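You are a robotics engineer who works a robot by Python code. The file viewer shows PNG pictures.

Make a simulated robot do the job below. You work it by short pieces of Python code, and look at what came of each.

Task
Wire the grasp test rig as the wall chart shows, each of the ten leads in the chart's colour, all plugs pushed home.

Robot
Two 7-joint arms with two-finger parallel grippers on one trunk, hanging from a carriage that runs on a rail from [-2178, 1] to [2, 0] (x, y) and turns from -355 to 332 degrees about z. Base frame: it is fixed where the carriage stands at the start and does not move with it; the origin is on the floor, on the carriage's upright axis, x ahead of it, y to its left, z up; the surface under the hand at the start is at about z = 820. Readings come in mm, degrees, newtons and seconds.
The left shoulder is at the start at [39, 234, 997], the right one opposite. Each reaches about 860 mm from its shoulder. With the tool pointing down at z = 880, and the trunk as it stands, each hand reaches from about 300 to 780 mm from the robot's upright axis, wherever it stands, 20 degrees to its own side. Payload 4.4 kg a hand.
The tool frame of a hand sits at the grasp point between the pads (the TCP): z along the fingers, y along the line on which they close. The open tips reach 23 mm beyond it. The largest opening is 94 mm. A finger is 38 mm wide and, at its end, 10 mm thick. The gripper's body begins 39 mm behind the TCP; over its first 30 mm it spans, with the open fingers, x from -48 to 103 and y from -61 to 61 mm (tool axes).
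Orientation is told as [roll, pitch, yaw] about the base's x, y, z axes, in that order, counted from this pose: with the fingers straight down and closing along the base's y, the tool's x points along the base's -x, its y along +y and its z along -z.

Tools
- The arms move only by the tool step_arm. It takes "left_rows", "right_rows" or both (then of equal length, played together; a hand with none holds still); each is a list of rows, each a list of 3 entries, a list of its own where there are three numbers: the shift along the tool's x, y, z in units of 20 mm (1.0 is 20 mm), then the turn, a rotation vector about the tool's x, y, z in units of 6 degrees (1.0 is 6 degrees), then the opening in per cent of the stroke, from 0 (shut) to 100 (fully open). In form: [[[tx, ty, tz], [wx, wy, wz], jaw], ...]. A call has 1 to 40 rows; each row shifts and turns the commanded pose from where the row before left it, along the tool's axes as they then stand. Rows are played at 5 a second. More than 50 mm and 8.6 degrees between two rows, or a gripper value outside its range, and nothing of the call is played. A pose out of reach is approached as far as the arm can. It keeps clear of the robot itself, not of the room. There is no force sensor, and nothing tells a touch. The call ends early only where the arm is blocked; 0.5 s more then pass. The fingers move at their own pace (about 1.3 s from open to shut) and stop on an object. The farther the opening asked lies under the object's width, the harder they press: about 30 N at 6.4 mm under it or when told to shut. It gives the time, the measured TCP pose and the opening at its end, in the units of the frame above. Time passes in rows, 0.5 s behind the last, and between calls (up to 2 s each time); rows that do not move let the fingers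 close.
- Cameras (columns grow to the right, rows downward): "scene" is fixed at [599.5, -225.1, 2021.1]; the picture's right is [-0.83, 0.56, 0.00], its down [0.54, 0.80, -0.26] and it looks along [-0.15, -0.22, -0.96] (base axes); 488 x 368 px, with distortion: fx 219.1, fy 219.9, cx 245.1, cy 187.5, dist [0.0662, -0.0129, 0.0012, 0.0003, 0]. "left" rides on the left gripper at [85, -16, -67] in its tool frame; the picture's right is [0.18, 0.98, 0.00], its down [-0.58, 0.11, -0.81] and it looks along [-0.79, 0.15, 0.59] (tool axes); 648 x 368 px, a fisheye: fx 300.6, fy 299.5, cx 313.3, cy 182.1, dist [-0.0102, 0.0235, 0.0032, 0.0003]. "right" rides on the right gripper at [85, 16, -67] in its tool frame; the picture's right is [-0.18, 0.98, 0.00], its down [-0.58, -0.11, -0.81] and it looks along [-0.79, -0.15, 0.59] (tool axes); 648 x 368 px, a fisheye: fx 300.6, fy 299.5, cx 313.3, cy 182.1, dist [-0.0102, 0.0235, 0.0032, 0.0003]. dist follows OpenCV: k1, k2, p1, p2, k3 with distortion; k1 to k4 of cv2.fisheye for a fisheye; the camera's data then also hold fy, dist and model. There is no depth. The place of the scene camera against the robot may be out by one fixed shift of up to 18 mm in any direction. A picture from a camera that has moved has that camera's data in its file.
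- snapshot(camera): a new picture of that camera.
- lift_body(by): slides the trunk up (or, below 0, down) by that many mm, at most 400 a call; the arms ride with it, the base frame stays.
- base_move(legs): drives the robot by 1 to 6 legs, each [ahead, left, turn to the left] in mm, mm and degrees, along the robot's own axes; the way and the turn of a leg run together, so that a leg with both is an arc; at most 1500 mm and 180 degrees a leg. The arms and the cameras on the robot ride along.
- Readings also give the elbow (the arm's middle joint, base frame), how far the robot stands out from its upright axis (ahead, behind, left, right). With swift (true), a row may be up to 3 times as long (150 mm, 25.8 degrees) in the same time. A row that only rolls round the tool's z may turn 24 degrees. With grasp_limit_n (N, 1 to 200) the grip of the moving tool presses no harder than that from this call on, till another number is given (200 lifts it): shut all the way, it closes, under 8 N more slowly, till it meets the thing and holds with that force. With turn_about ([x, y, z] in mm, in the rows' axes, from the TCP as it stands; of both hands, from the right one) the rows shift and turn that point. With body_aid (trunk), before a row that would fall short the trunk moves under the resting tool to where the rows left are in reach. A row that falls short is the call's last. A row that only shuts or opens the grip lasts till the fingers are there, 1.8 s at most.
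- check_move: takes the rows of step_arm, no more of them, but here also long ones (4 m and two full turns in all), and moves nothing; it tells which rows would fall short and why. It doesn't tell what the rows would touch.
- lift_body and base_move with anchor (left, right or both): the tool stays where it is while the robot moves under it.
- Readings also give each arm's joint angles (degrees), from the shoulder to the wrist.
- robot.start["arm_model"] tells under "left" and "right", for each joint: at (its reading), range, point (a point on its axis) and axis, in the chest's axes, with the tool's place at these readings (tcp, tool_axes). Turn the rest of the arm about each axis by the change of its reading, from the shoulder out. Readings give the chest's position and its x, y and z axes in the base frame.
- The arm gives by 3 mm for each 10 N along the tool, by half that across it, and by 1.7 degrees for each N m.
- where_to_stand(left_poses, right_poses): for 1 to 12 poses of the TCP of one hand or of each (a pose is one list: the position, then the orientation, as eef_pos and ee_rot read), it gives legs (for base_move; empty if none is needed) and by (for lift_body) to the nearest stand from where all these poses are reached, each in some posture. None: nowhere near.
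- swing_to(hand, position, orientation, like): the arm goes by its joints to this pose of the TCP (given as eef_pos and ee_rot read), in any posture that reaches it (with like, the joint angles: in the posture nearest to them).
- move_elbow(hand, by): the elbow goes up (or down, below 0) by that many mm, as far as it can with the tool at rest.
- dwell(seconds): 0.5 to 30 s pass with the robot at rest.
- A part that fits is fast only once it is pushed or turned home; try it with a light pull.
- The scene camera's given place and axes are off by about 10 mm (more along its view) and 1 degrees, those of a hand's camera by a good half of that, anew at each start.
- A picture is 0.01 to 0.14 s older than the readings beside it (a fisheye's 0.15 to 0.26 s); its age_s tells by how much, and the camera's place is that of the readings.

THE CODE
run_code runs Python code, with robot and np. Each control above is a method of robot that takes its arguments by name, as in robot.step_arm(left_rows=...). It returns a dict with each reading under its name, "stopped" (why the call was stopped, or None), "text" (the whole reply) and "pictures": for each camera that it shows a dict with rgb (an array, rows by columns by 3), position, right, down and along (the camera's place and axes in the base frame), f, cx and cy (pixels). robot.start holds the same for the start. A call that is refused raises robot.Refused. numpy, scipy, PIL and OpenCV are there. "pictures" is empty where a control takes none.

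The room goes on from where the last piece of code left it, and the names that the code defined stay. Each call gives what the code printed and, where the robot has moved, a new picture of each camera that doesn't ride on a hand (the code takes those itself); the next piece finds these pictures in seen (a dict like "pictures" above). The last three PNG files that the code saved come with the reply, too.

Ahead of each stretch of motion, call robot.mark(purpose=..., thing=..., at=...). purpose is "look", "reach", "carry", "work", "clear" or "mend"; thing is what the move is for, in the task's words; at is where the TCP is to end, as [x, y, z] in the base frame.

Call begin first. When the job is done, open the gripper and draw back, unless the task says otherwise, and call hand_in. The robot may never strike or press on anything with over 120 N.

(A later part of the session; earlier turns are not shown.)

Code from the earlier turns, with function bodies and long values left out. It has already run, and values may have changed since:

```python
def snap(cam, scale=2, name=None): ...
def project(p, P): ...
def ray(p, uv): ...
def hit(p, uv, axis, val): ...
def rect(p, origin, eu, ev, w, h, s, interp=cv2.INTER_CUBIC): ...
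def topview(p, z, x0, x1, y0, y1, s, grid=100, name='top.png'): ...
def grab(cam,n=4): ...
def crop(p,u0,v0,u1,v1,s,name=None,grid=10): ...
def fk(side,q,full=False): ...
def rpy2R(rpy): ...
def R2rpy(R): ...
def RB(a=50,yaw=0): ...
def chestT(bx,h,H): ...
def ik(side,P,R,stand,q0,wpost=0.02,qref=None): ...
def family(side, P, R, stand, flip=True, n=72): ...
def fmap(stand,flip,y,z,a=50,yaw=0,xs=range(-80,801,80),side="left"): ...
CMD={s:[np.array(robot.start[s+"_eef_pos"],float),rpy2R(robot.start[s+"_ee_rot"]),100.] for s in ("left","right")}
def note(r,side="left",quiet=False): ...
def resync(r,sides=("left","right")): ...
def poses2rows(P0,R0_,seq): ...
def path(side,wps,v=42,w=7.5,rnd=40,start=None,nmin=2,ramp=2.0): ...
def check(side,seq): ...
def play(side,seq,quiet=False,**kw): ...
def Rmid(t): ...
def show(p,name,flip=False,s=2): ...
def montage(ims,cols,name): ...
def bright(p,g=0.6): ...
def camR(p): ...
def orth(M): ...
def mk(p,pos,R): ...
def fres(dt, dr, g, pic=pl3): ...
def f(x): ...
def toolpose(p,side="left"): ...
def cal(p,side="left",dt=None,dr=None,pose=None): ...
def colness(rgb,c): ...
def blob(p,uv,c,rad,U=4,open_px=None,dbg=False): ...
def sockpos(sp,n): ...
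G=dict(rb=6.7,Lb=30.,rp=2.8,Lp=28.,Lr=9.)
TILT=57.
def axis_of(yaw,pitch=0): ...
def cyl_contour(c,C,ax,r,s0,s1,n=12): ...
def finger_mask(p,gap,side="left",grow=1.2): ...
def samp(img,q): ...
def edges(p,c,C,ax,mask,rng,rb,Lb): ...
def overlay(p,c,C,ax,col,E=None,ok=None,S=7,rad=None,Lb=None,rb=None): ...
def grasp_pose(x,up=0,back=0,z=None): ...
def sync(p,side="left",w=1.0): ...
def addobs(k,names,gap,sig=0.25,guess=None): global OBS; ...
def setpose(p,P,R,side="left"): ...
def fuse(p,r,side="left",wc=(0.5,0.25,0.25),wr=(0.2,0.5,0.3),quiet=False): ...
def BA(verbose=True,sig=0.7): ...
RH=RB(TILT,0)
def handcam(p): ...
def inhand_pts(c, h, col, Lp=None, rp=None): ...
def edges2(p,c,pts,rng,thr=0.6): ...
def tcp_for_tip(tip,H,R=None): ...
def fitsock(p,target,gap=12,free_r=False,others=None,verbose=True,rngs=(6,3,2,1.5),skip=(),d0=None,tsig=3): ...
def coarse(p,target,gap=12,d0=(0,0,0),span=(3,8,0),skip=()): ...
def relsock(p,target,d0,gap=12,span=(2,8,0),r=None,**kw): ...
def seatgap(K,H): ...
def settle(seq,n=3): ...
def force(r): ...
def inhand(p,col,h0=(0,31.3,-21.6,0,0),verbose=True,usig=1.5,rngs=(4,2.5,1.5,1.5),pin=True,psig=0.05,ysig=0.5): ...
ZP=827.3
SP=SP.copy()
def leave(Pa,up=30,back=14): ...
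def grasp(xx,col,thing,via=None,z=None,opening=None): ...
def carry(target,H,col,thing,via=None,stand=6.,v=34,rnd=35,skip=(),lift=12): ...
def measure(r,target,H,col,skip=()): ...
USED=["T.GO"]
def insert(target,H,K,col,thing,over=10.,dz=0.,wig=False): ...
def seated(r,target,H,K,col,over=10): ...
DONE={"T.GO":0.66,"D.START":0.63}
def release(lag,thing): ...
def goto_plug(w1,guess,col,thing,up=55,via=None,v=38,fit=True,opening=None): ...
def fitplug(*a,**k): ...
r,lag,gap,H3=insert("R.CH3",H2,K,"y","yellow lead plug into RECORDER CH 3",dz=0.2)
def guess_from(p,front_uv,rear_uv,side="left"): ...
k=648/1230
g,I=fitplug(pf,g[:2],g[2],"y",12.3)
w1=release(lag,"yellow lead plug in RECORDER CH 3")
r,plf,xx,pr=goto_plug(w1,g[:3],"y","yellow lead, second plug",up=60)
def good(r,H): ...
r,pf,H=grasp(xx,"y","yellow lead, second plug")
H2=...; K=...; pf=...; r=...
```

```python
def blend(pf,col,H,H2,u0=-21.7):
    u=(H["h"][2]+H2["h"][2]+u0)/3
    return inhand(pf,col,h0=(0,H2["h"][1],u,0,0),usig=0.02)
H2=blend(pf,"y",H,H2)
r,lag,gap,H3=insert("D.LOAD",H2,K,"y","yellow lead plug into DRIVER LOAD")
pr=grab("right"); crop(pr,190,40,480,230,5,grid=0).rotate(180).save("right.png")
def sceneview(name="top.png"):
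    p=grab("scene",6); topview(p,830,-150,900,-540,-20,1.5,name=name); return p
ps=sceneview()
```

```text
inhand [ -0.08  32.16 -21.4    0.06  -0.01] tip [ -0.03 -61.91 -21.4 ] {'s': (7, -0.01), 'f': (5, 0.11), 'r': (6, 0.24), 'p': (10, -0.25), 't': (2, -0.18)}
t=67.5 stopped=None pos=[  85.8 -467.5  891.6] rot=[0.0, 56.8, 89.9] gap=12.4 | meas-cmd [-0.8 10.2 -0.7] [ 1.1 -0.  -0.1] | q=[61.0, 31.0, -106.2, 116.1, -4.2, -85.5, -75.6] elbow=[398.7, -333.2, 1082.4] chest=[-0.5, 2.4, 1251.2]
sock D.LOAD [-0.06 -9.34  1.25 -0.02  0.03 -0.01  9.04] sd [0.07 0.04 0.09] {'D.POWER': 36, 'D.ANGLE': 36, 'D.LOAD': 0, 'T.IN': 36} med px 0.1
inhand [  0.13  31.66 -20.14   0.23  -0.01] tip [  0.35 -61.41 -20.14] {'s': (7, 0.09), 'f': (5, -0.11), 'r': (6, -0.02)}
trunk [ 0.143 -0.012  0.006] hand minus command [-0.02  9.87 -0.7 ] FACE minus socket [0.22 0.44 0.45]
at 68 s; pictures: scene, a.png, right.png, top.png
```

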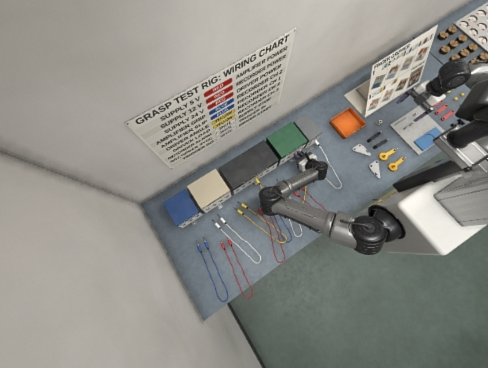

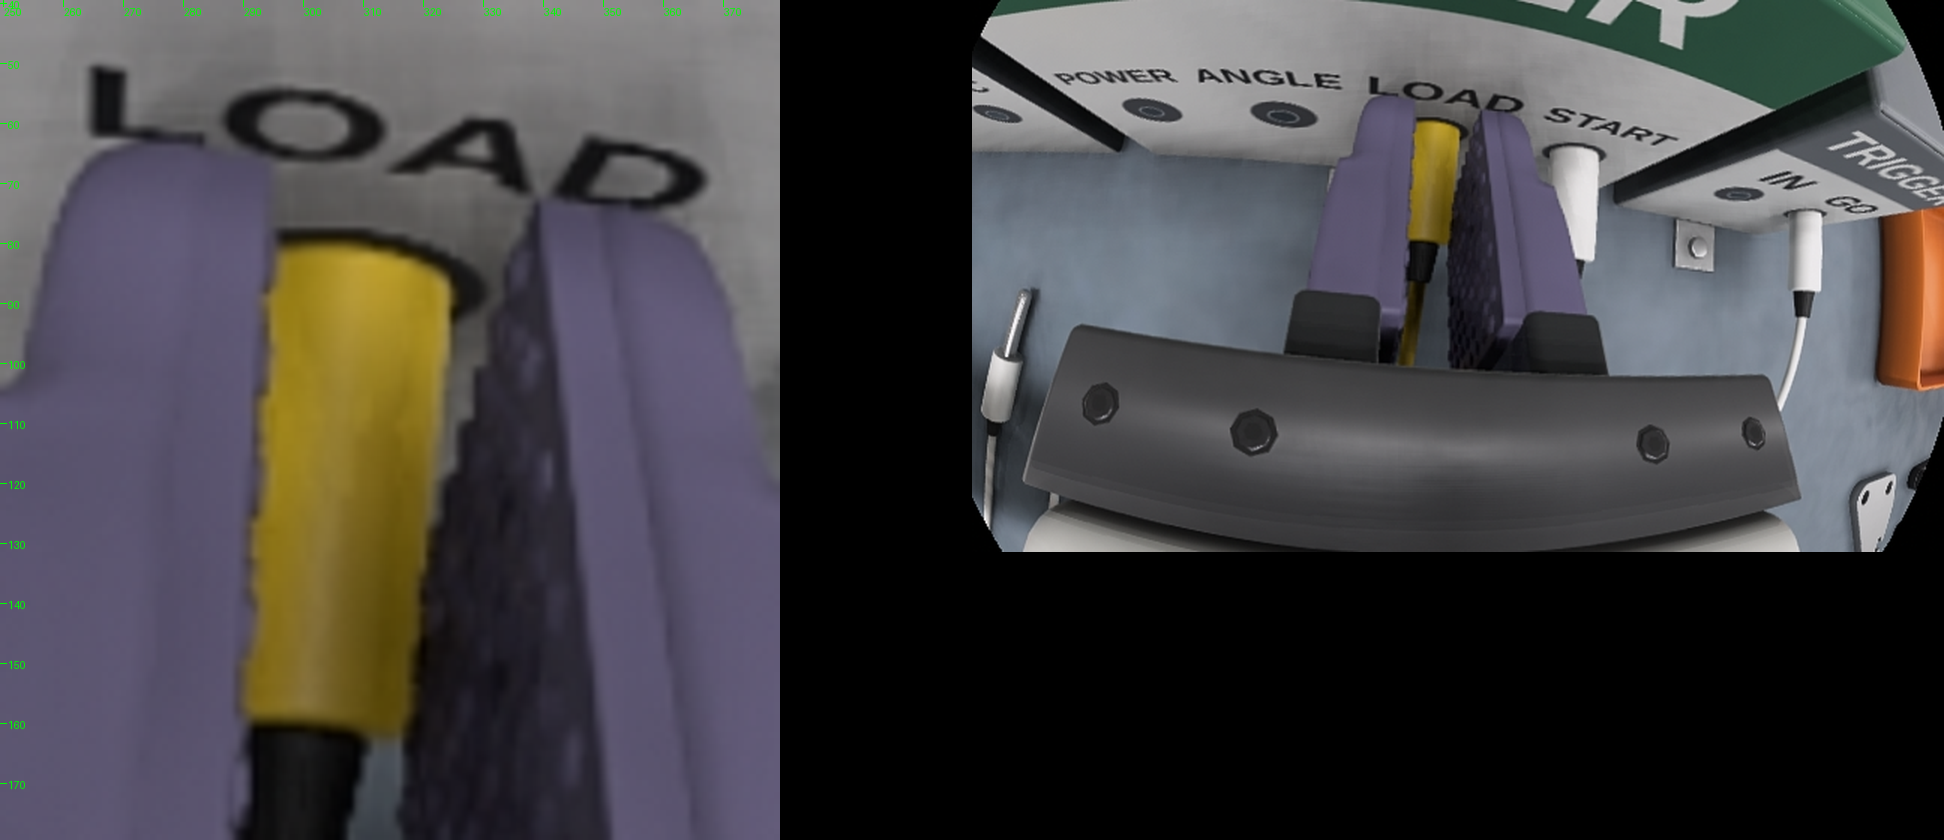

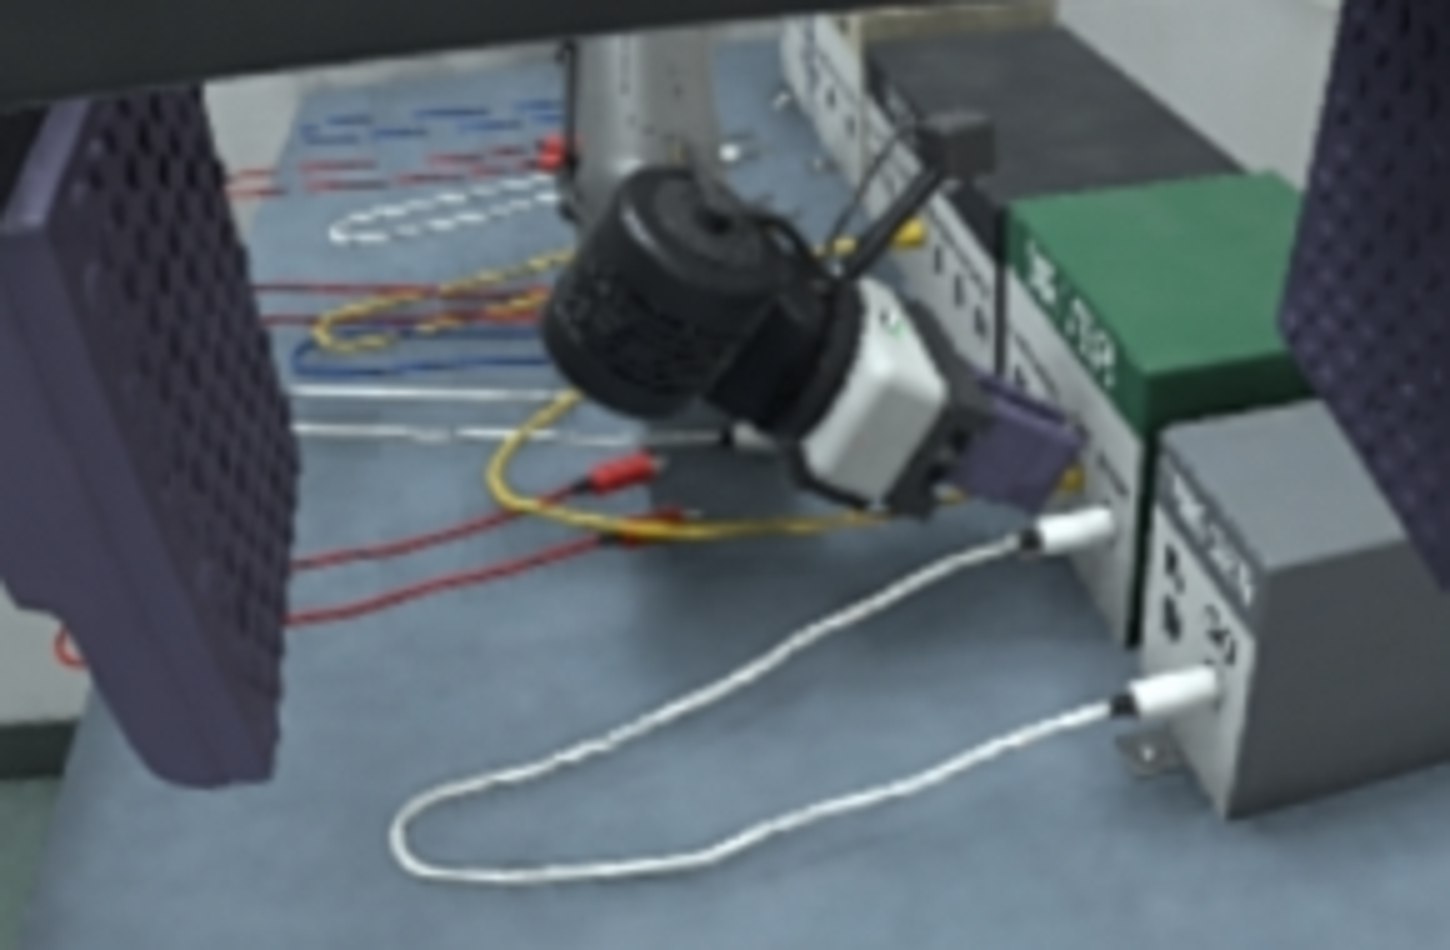

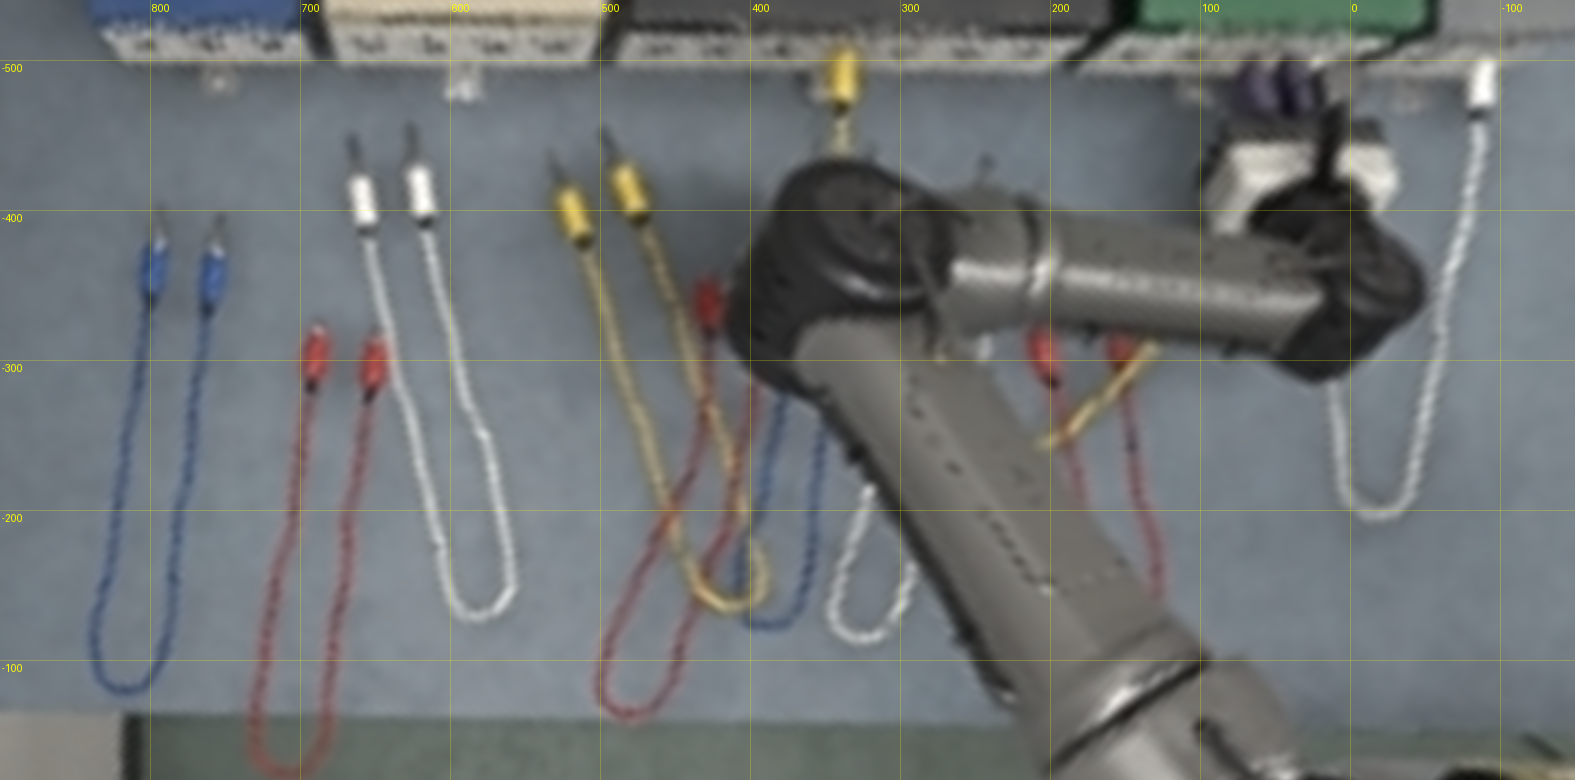

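```python
USED.append("D.LOAD"); DONE["D.LOAD"]=float(gap[1])
Pa=CMD["left"][0]+lag
for g in [(156,-321,10),(204,-312,20)]:
    Pg,Rg=grasp_pose(g,55); P2,_=grasp_pose(g,0,25)
    seq=path("left",[(Pa+[0,14,30],RH,28),(Pg,Rg,28),(P2,Rg,28)]); print(check("left",seq))
    q=np.array(r["left_joint angles"]); 
    for P in (Pg,P2):
        q,e,el,mg=ik("left",P,Rg,(-1.5,-90.55,1251),q,qref=q); print(q.round(0),round(e,1),el.round(0))
```

```text
every row is in reach
[  49.   38. -114.  139.  -20. -114.  -69.] 0.0 [ 437. -271. 1035.]
[  43.   36. -118.  132.  -26. -112.  -65.] 0.0 [ 426. -253. 1007.]
every row is in reach
[  37.   45. -102.  141.  -25. -115.  -73.] 0.0 [ 475. -210. 1018.]
[  32.   42. -105.  133.  -30. -112.  -68.] 0.0 [ 461. -193.  994.]
at 68 s; pictures: scene
```

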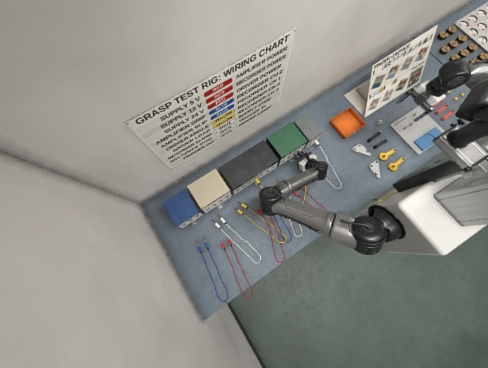

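```python
w1=release(lag,"yellow lead plug in DRIVER LOAD")
r,plf,xx,pr=goto_plug(w1,(157.5,-329,10),"r","red lead, first plug",up=52,fit=False,v=32)
xx,I=fitplug(plf,(156,-321),10,"r",r["left_finger_gap"],rngs=(8,5,3,2,1.5)); I.resize((600,600)).save("a.png")
```

```text
t=71.0 stopped=None pos=[ 154.9 -312.2  900.7] rot=[-0.3, 57.0, 100.0] gap=26.4 | meas-cmd [ 0.5 -0.5 -0.2] [ 0.  -0.2  0.3] | q=[50.2, 37.8, -114.8, 137.9, -18.9, -112.6, -68.1] elbow=[436.1, -275.4, 1042.9] chest=[-0.8, -0.8, 1251.6]
cam-cmd [-0.   0.1  0. ] [0.03 0.   0.18] read-cmd [ 0.5 -0.5 -0.2] [ 0.03 -0.16  0.25]
plug r [ 156.93 -321.02   10.26    6.68   29.56] n [24, 6, 5] med res px 0.1
at 71 s; pictures: scene, left.png, right.png, a.png
```

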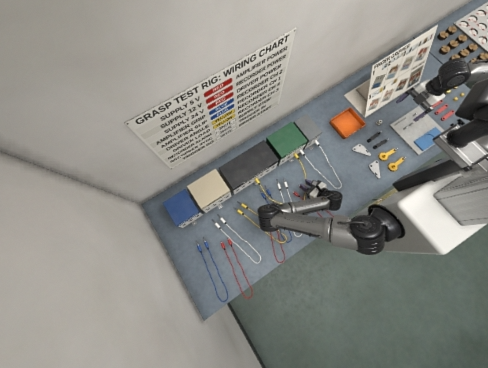

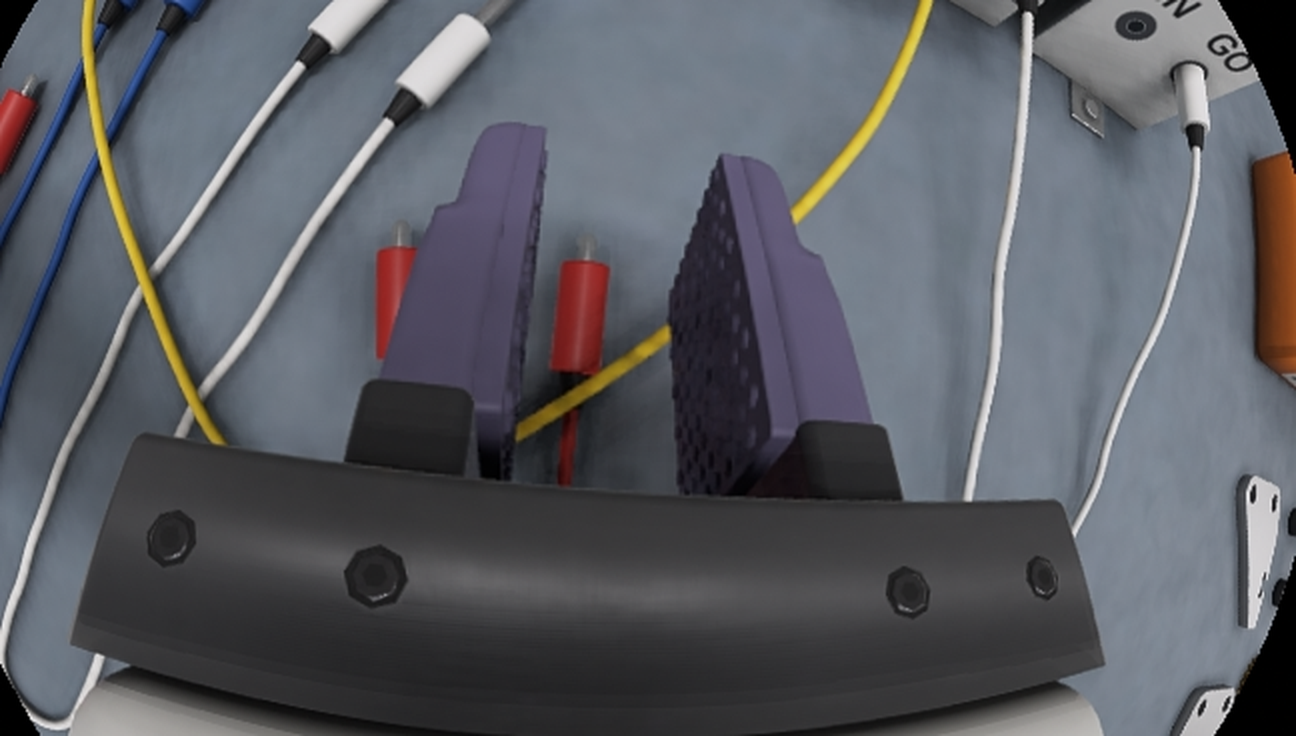

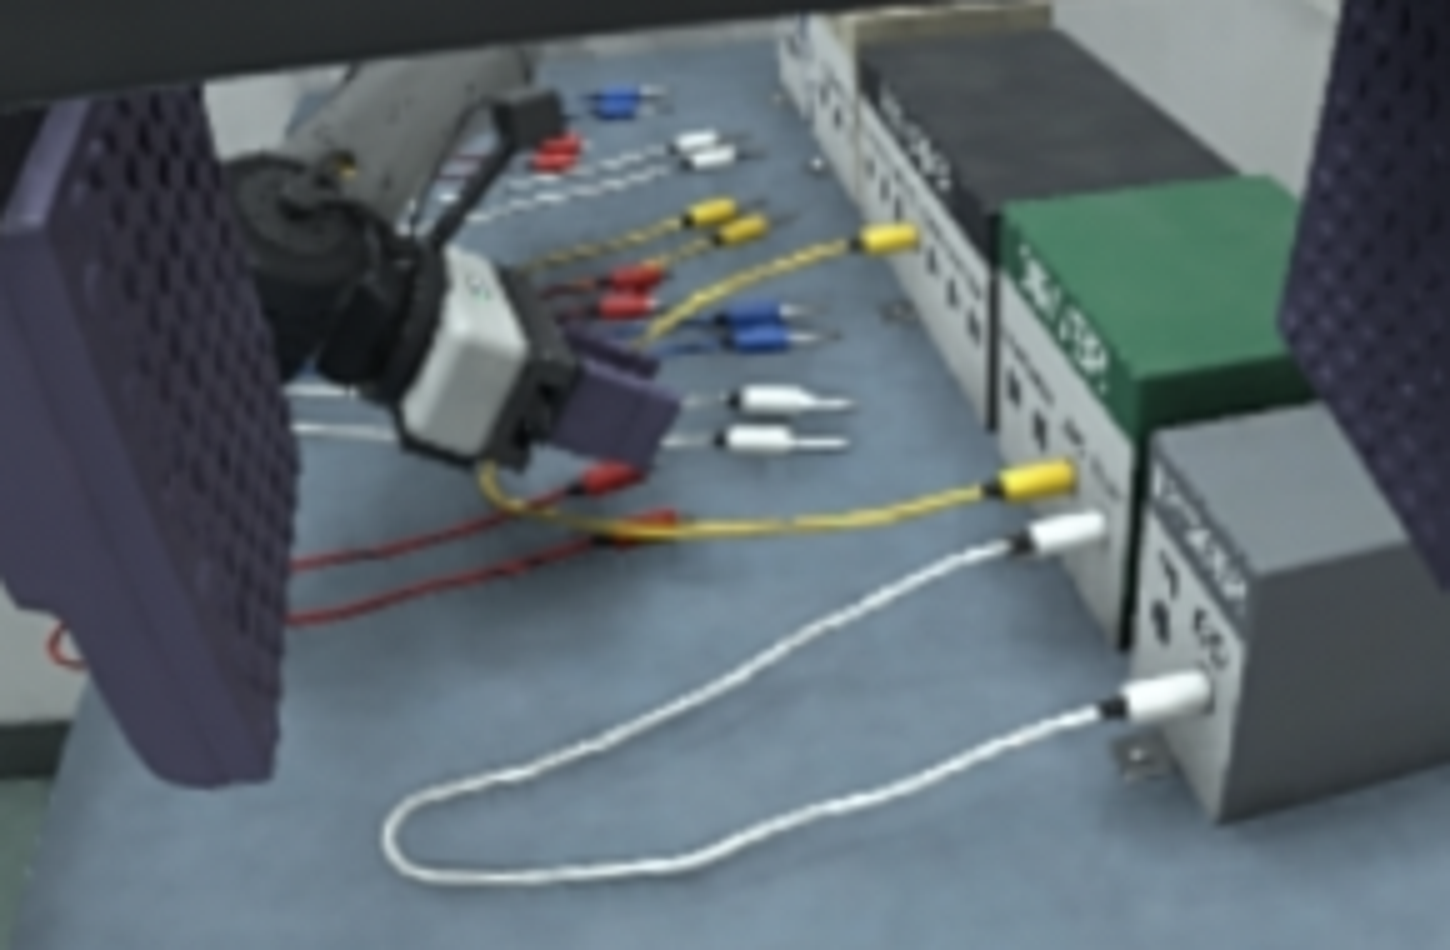

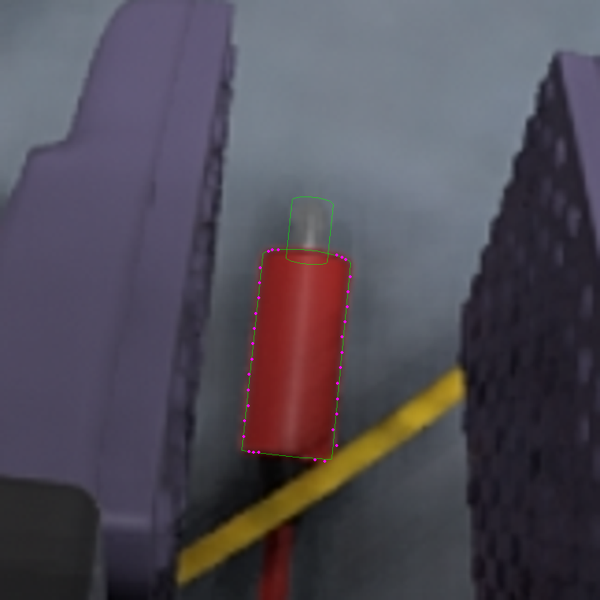

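```python
o=24
A1,Rg=grasp_pose(xx,20,-23); A2,_=grasp_pose(xx,0.8,-23); A3,_=grasp_pose(xx,0.8,15); Pg,_=grasp_pose(xx)
s1=path("left",[(A1,Rg,o),(A2,Rg,o),(A3,Rg,o)],v=[22,14,14],rnd=[12,4],ramp=1.2)
s2=path("left",[(Pg,Rg,o)],v=12,ramp=1,start=s1[-1]); seq=s1+s2
print(len(seq),check("left",seq))
robot.mark(purpose="reach",thing="red lead, first plug (brushing the yellow cable off its tail)",at=[float(v) for v in Pg])
r=play("left",settle(seq,2))
pl=grab("left"); plf=fuse(pl,r); show(pl,"left.png")
x2,I=fitplug(plf,xx[:2],xx[2],"r",r["left_finger_gap"],rngs=(5,3,2,1.5)); I.resize((600,600)).save("a.png")
pr=grab("right"); crop(pr,250,90,420,200,7,grid=0).rotate(180).save("right.png")
```

```text
10 every row is in reach
t=73.5 stopped=None pos=[ 153.6 -302.5  846.6] rot=[-0.4, 57.0, 100.0] gap=23.0 | meas-cmd [-0.2  1.2 -2.3] [ 0.  -0.2  0.1] | q=[40.8, 38.5, -111.1, 130.1, -25.9, -106.4, -69.2] elbow=[442.5, -238.1, 1008.6] chest=[-1.1, -0.5, 1251.0]
cam-cmd [ 0.5  1.3 -0. ] [ 0.05 -0.06  0.  ] read-cmd [-0.2  1.2 -2.3] [ 0.04 -0.21  0.08]
plug r [ 154.48 -321.76   11.73    6.7    29.1 ] n [22, 6, 4] med res px 0.12
at 74 s; pictures: scene, left.png, a.png, right.png
```

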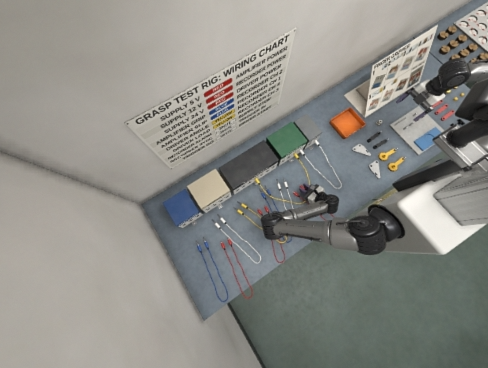

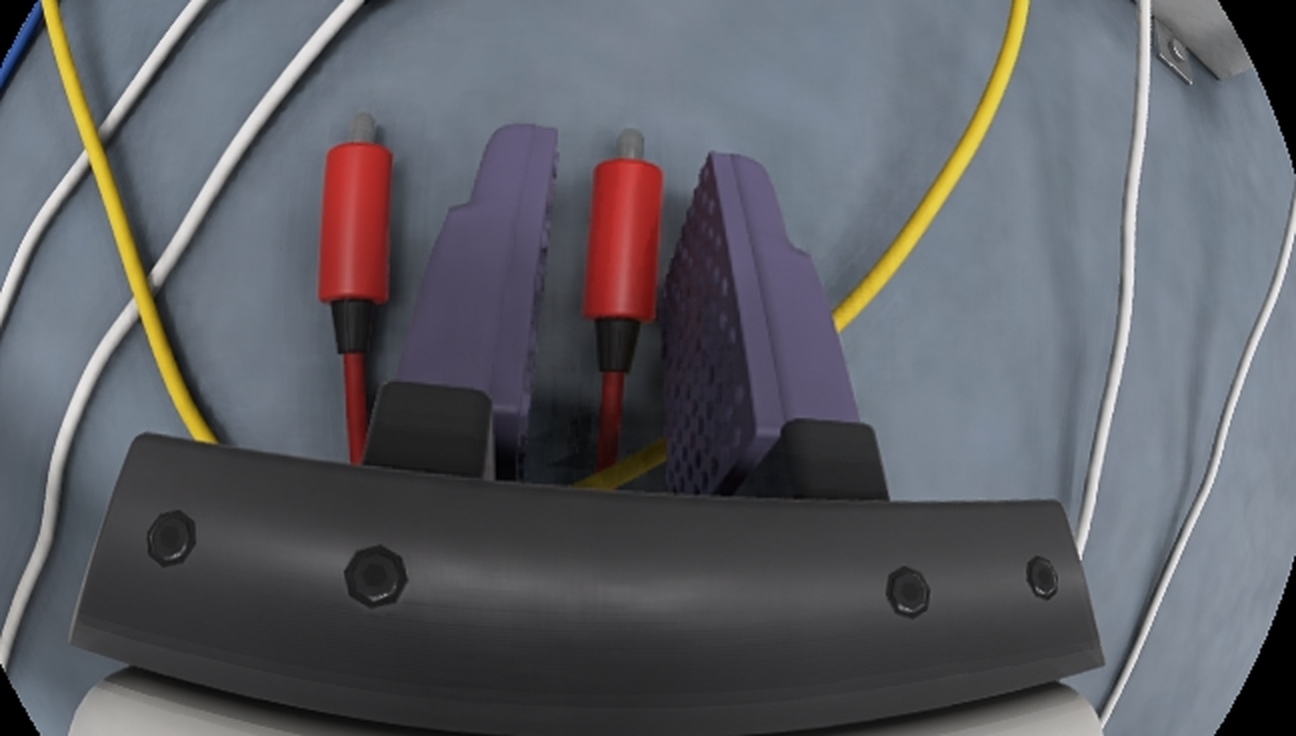

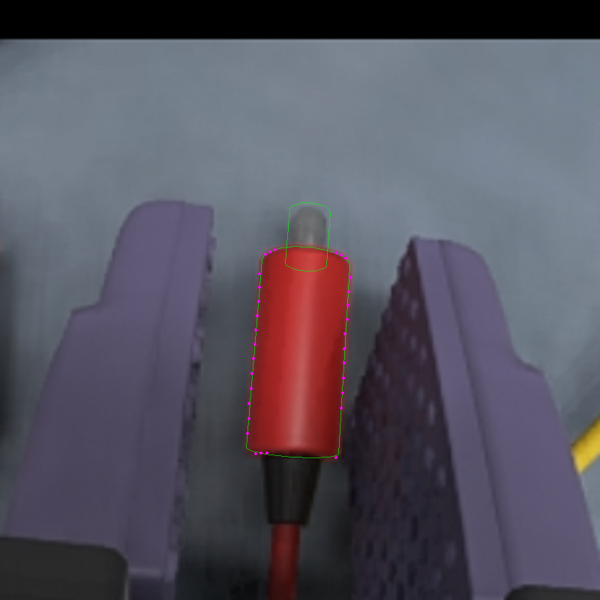

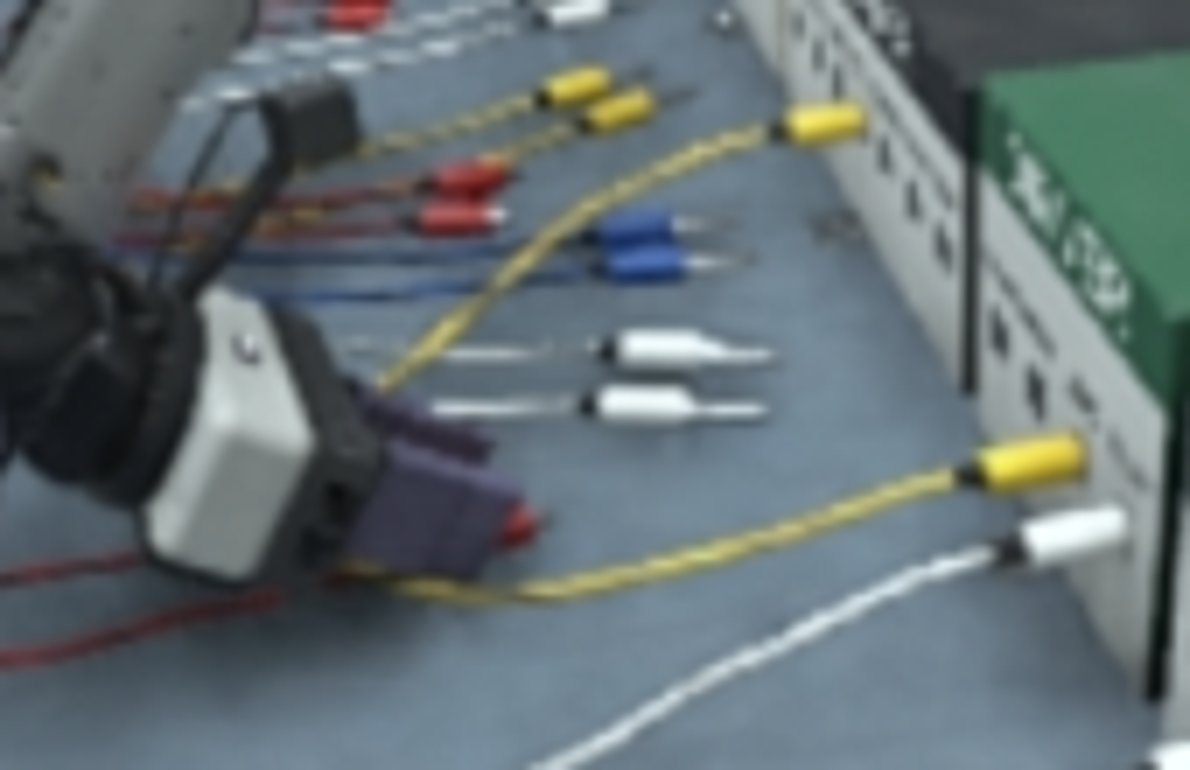

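```python
def close_on(xx,col,thing,o=None):
    Pg,Rg=grasp_pose(xx); o=CMD["left"][2] if o is None else o
    robot.mark(purpose="reach",thing=thing,at=[float(v) for v in Pg])
    r=play("left",settle([(Pg,Rg,o),(Pg,Rg,0)],1))
    p=grab("left",6); pf=fuse(p,r); H=inhand(p,col,h0=(0,32.2,-21.6,0,0)); return r,pf,H
r,pf,H=close_on(x2,"r","red lead, first plug"); H["I"].save("a.png"); crop(pf,280,50,340,110,12,"b.png")
c=handcam(pf); print(hit(c,[[310,60],[310,65],[310,70]],2,-21.6).round(2))
```

```text
t=74.6 stopped=None pos=[ 151.8 -305.8  847.7] rot=[-0.2, 56.9, 101.3] gap=11.9 | meas-cmd [ 0.9 -1.3 -1.2] [ 0.1 -0.1 -0.3] | q=[40.4, 37.6, -110.2, 129.8, -25.2, -107.7, -69.2] elbow=[437.0, -240.9, 1003.7] chest=[-1.1, -0.5, 1251.0]
cam-cmd [-0.5 -1.4  2.7] [-0.05 -0.17 -0.29] read-cmd [ 0.9 -1.3 -1.2] [ 0.12 -0.09 -0.26]
inhand [  0.19  31.38 -21.71   0.56  -0.  ] tip [  0.52 -40.38 -21.71] {'s': (8, 0.07), 'f': (5, -0.06), 'r': (6, -0.04), 'p': (8, 0.49), 't': (5, 0.01)}
[[  0.14 -44.54 -21.6 ]
 [ -0.08 -42.23 -21.6 ]
 [ -0.31 -39.95 -21.6 ]]
at 75 s; pictures: scene, a.png, b.png
```

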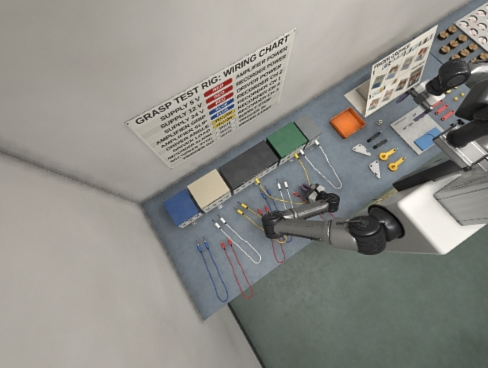

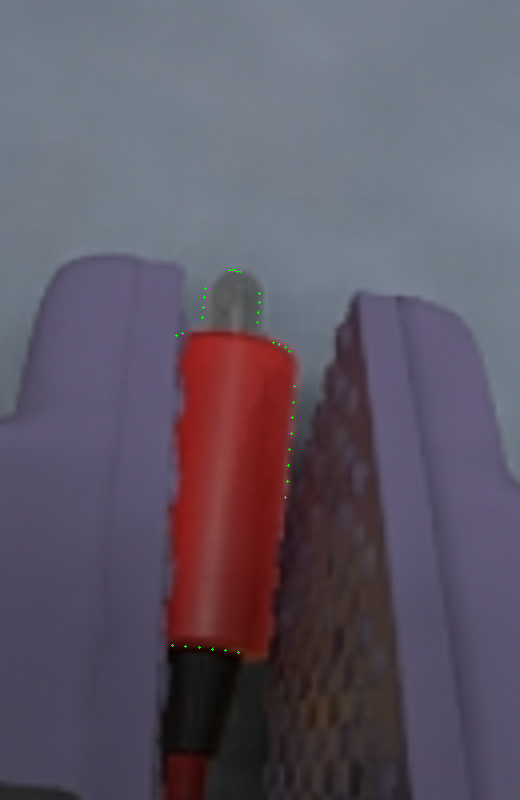

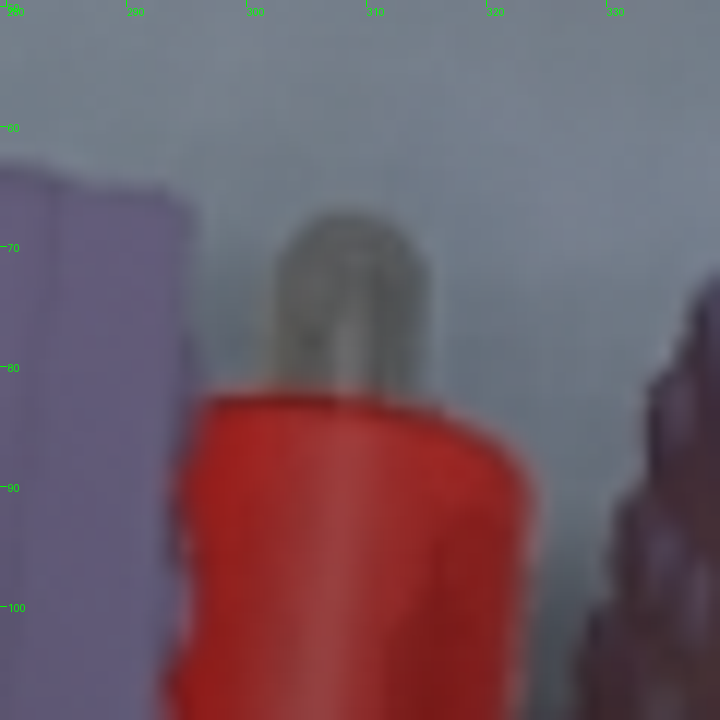

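```python
G["rr"]=2.65; G["Lr"]=9.2
_ih=inhand
def inhand(p,col,*a,**k):
    rb=G["rb"]; G["rb"]=6.7 if col=="r" else 7.0
    try: return _ih(p,col,*a,**k)
    finally: G["rb"]=rb
H=inhand(pf,"r",h0=(0,31.4,-21.6,0,0))
P0=CMD["left"][0]; Pt=tcp_for_tip(sockpos(SP,"D.POWER")+[0,6,0],H)
r,pf,H2,K=carry("D.POWER",H,"r","red lead plug to DRIVER POWER",via=[(P0+[2,-25,52],RB(TILT,8),0),(Pt+[0,25,4],RH,0)],v=30,skip=USED)
H2=blend(pf,"r",H,H2)
```

```text
inhand [ -0.11  31.39 -21.46   0.82  -0.  ] tip [  0.37 -40.59 -21.46] {'s': (8, -0.04), 'f': (5, -0.03), 'r': (6, -0.01), 'p': (7, 0.07), 't': (5, 0.6)}
t=76.7 stopped=None pos=[ 167.4 -453.8  891.9] rot=[0.0, 57.1, 90.2] gap=11.9 | meas-cmd [1.2 0.  0.1] [-0.1 -0.   0.2] | q=[57.1, 44.8, -103.8, 122.9, -9.7, -79.7, -77.9] elbow=[474.4, -280.1, 1087.3] chest=[-1.6, -1.2, 1251.0]
cam-cmd [0.2 0.2 0.6] [-0.17  0.06  0.24] read-cmd [1.2 0.  0.1] [-0.1 -0.   0.2]
inhand [  0.28  31.45 -21.48   0.04  -0.  ] tip [  0.3  -40.65 -21.48] {'s': (8, 0.05), 'f': (5, -0.12), 'r': (4, -0.03), 't': (5, 0.94)}
sock D.POWER [-0.16 -0.02 -0.85 -0.05  0.09 -0.02  9.01] sd [0.06 0.05 0.1 ] {'R.ALARM': 36, 'R.SYNC': 36, 'D.POWER': 7, 'D.ANGLE': 36} med px 0.1
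socket-tip [-0.55 -5.98 -1.1 ] S [ 166.45 -500.42  869.45]
inhand [  0.27  31.47 -21.54   0.02   0.  ] tip [  0.29 -40.67 -21.54] {'s': (8, 0.05), 'f': (5, -0.14), 'r': (4, -0.05), 't': (5, 0.93)}
at 77 s; pictures: scene, a.png
```

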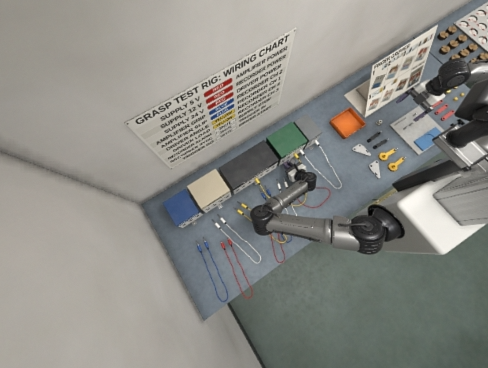

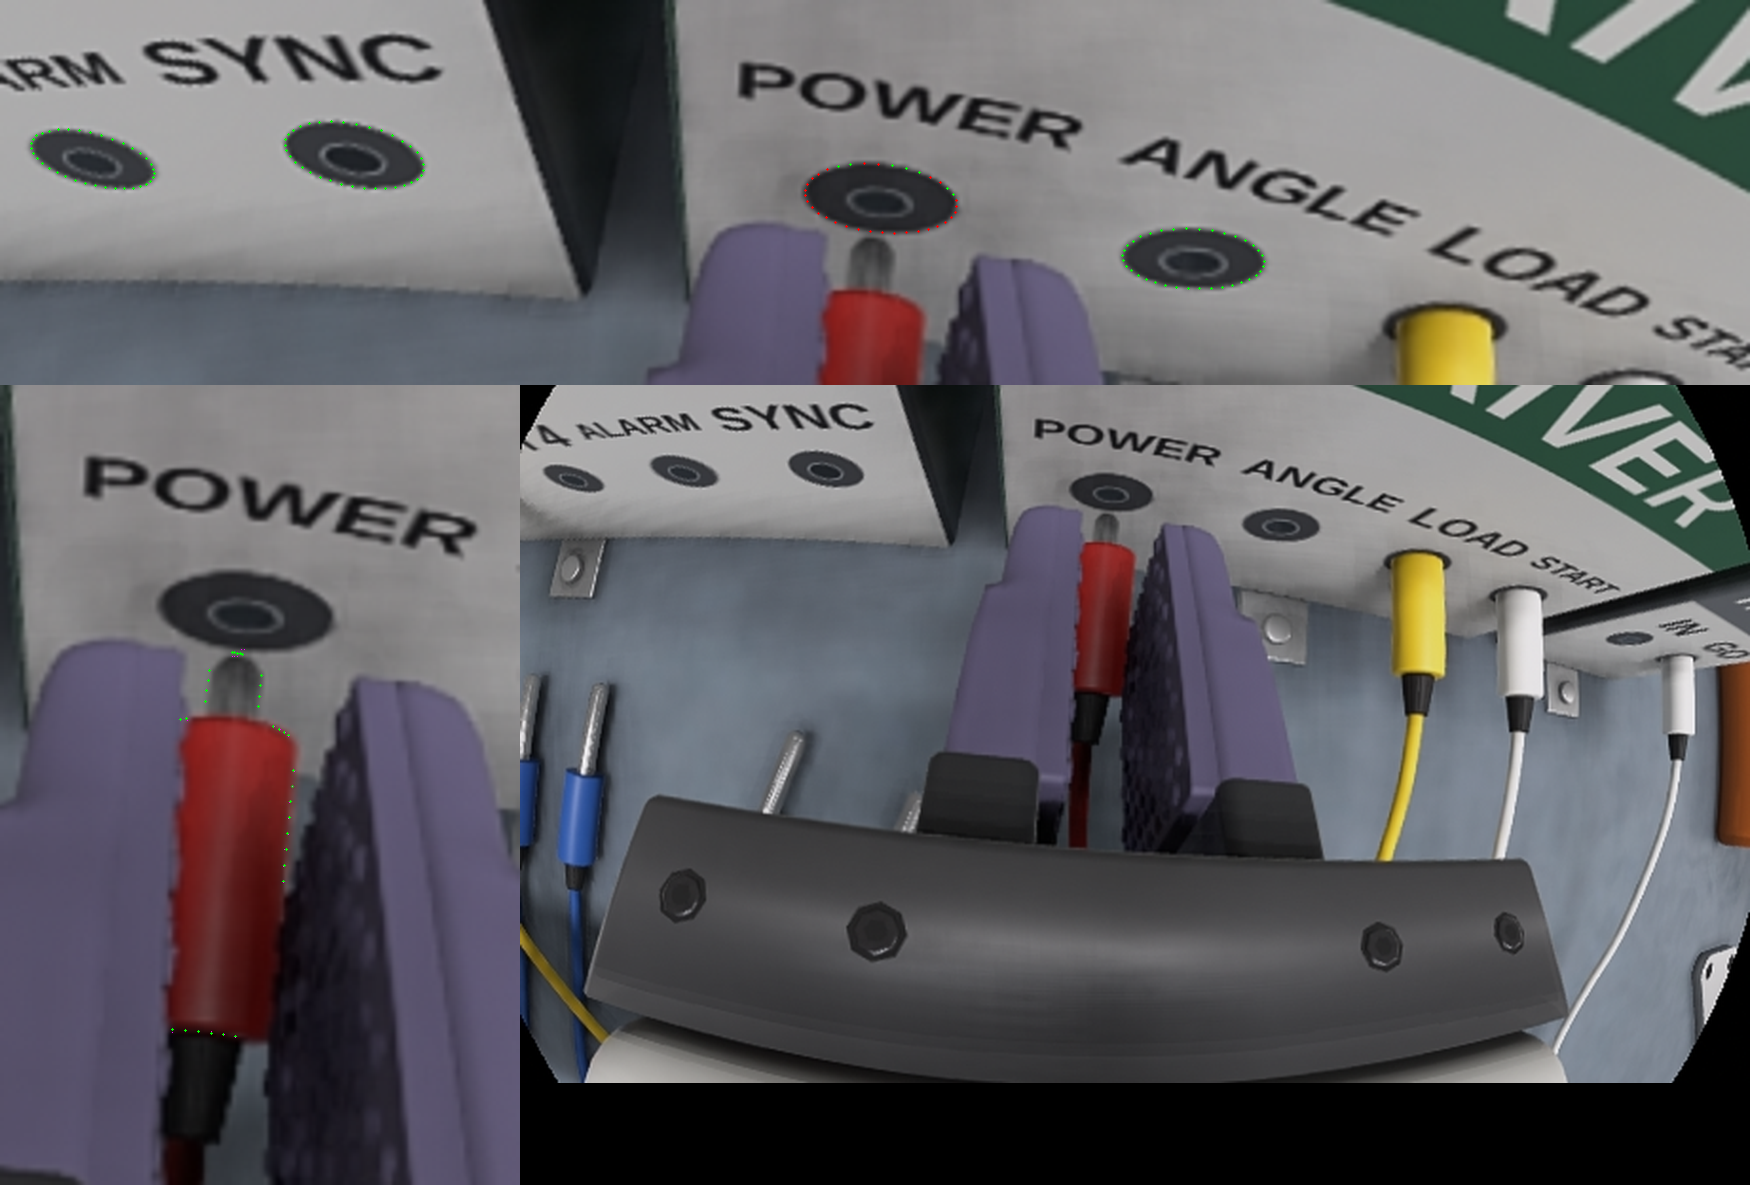

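```python
r,lag,gap,H3=insert("D.POWER",H2,K,"r","red lead plug into DRIVER POWER",dz=0.1)
pr=grab("right"); crop(pr,190,40,480,230,5,grid=0).rotate(180).save("right.png")
ps=sceneview()
```

```text
t=78.4 stopped=None pos=[ 166.  -467.8  890.4] rot=[0.2, 56.5, 89.9] gap=12.0 | meas-cmd [-0.2 11.2 -0.7] [ 1.4  0.1 -0.3] | q=[58.2, 44.3, -102.9, 120.4, -7.8, -76.8, -78.7] elbow=[469.9, -283.9, 1092.1] chest=[-0.8, 2.5, 1250.1]
sock D.POWER [ -0.23 -10.29   0.44  -0.04   0.12  -0.     9.02] sd [0.08 0.05 0.12] {'R.ALARM': 36, 'R.SYNC': 36, 'D.POWER': 0, 'D.ANGLE': 24} med px 0.09
inhand [  0.64  30.77 -19.46   0.23   0.  ] tip [  0.77 -39.97 -19.46] {'s': (8, 0.05), 'f': (4, -0.09), 'r': (6, -0.08)}
trunk [ 0.155 -0.029  0.006] hand minus command [ 0.06 10.27 -1.29] FACE minus socket [0.3  1.12 0.65]
at 78 s; pictures: scene, a.png, right.png, top.png
```

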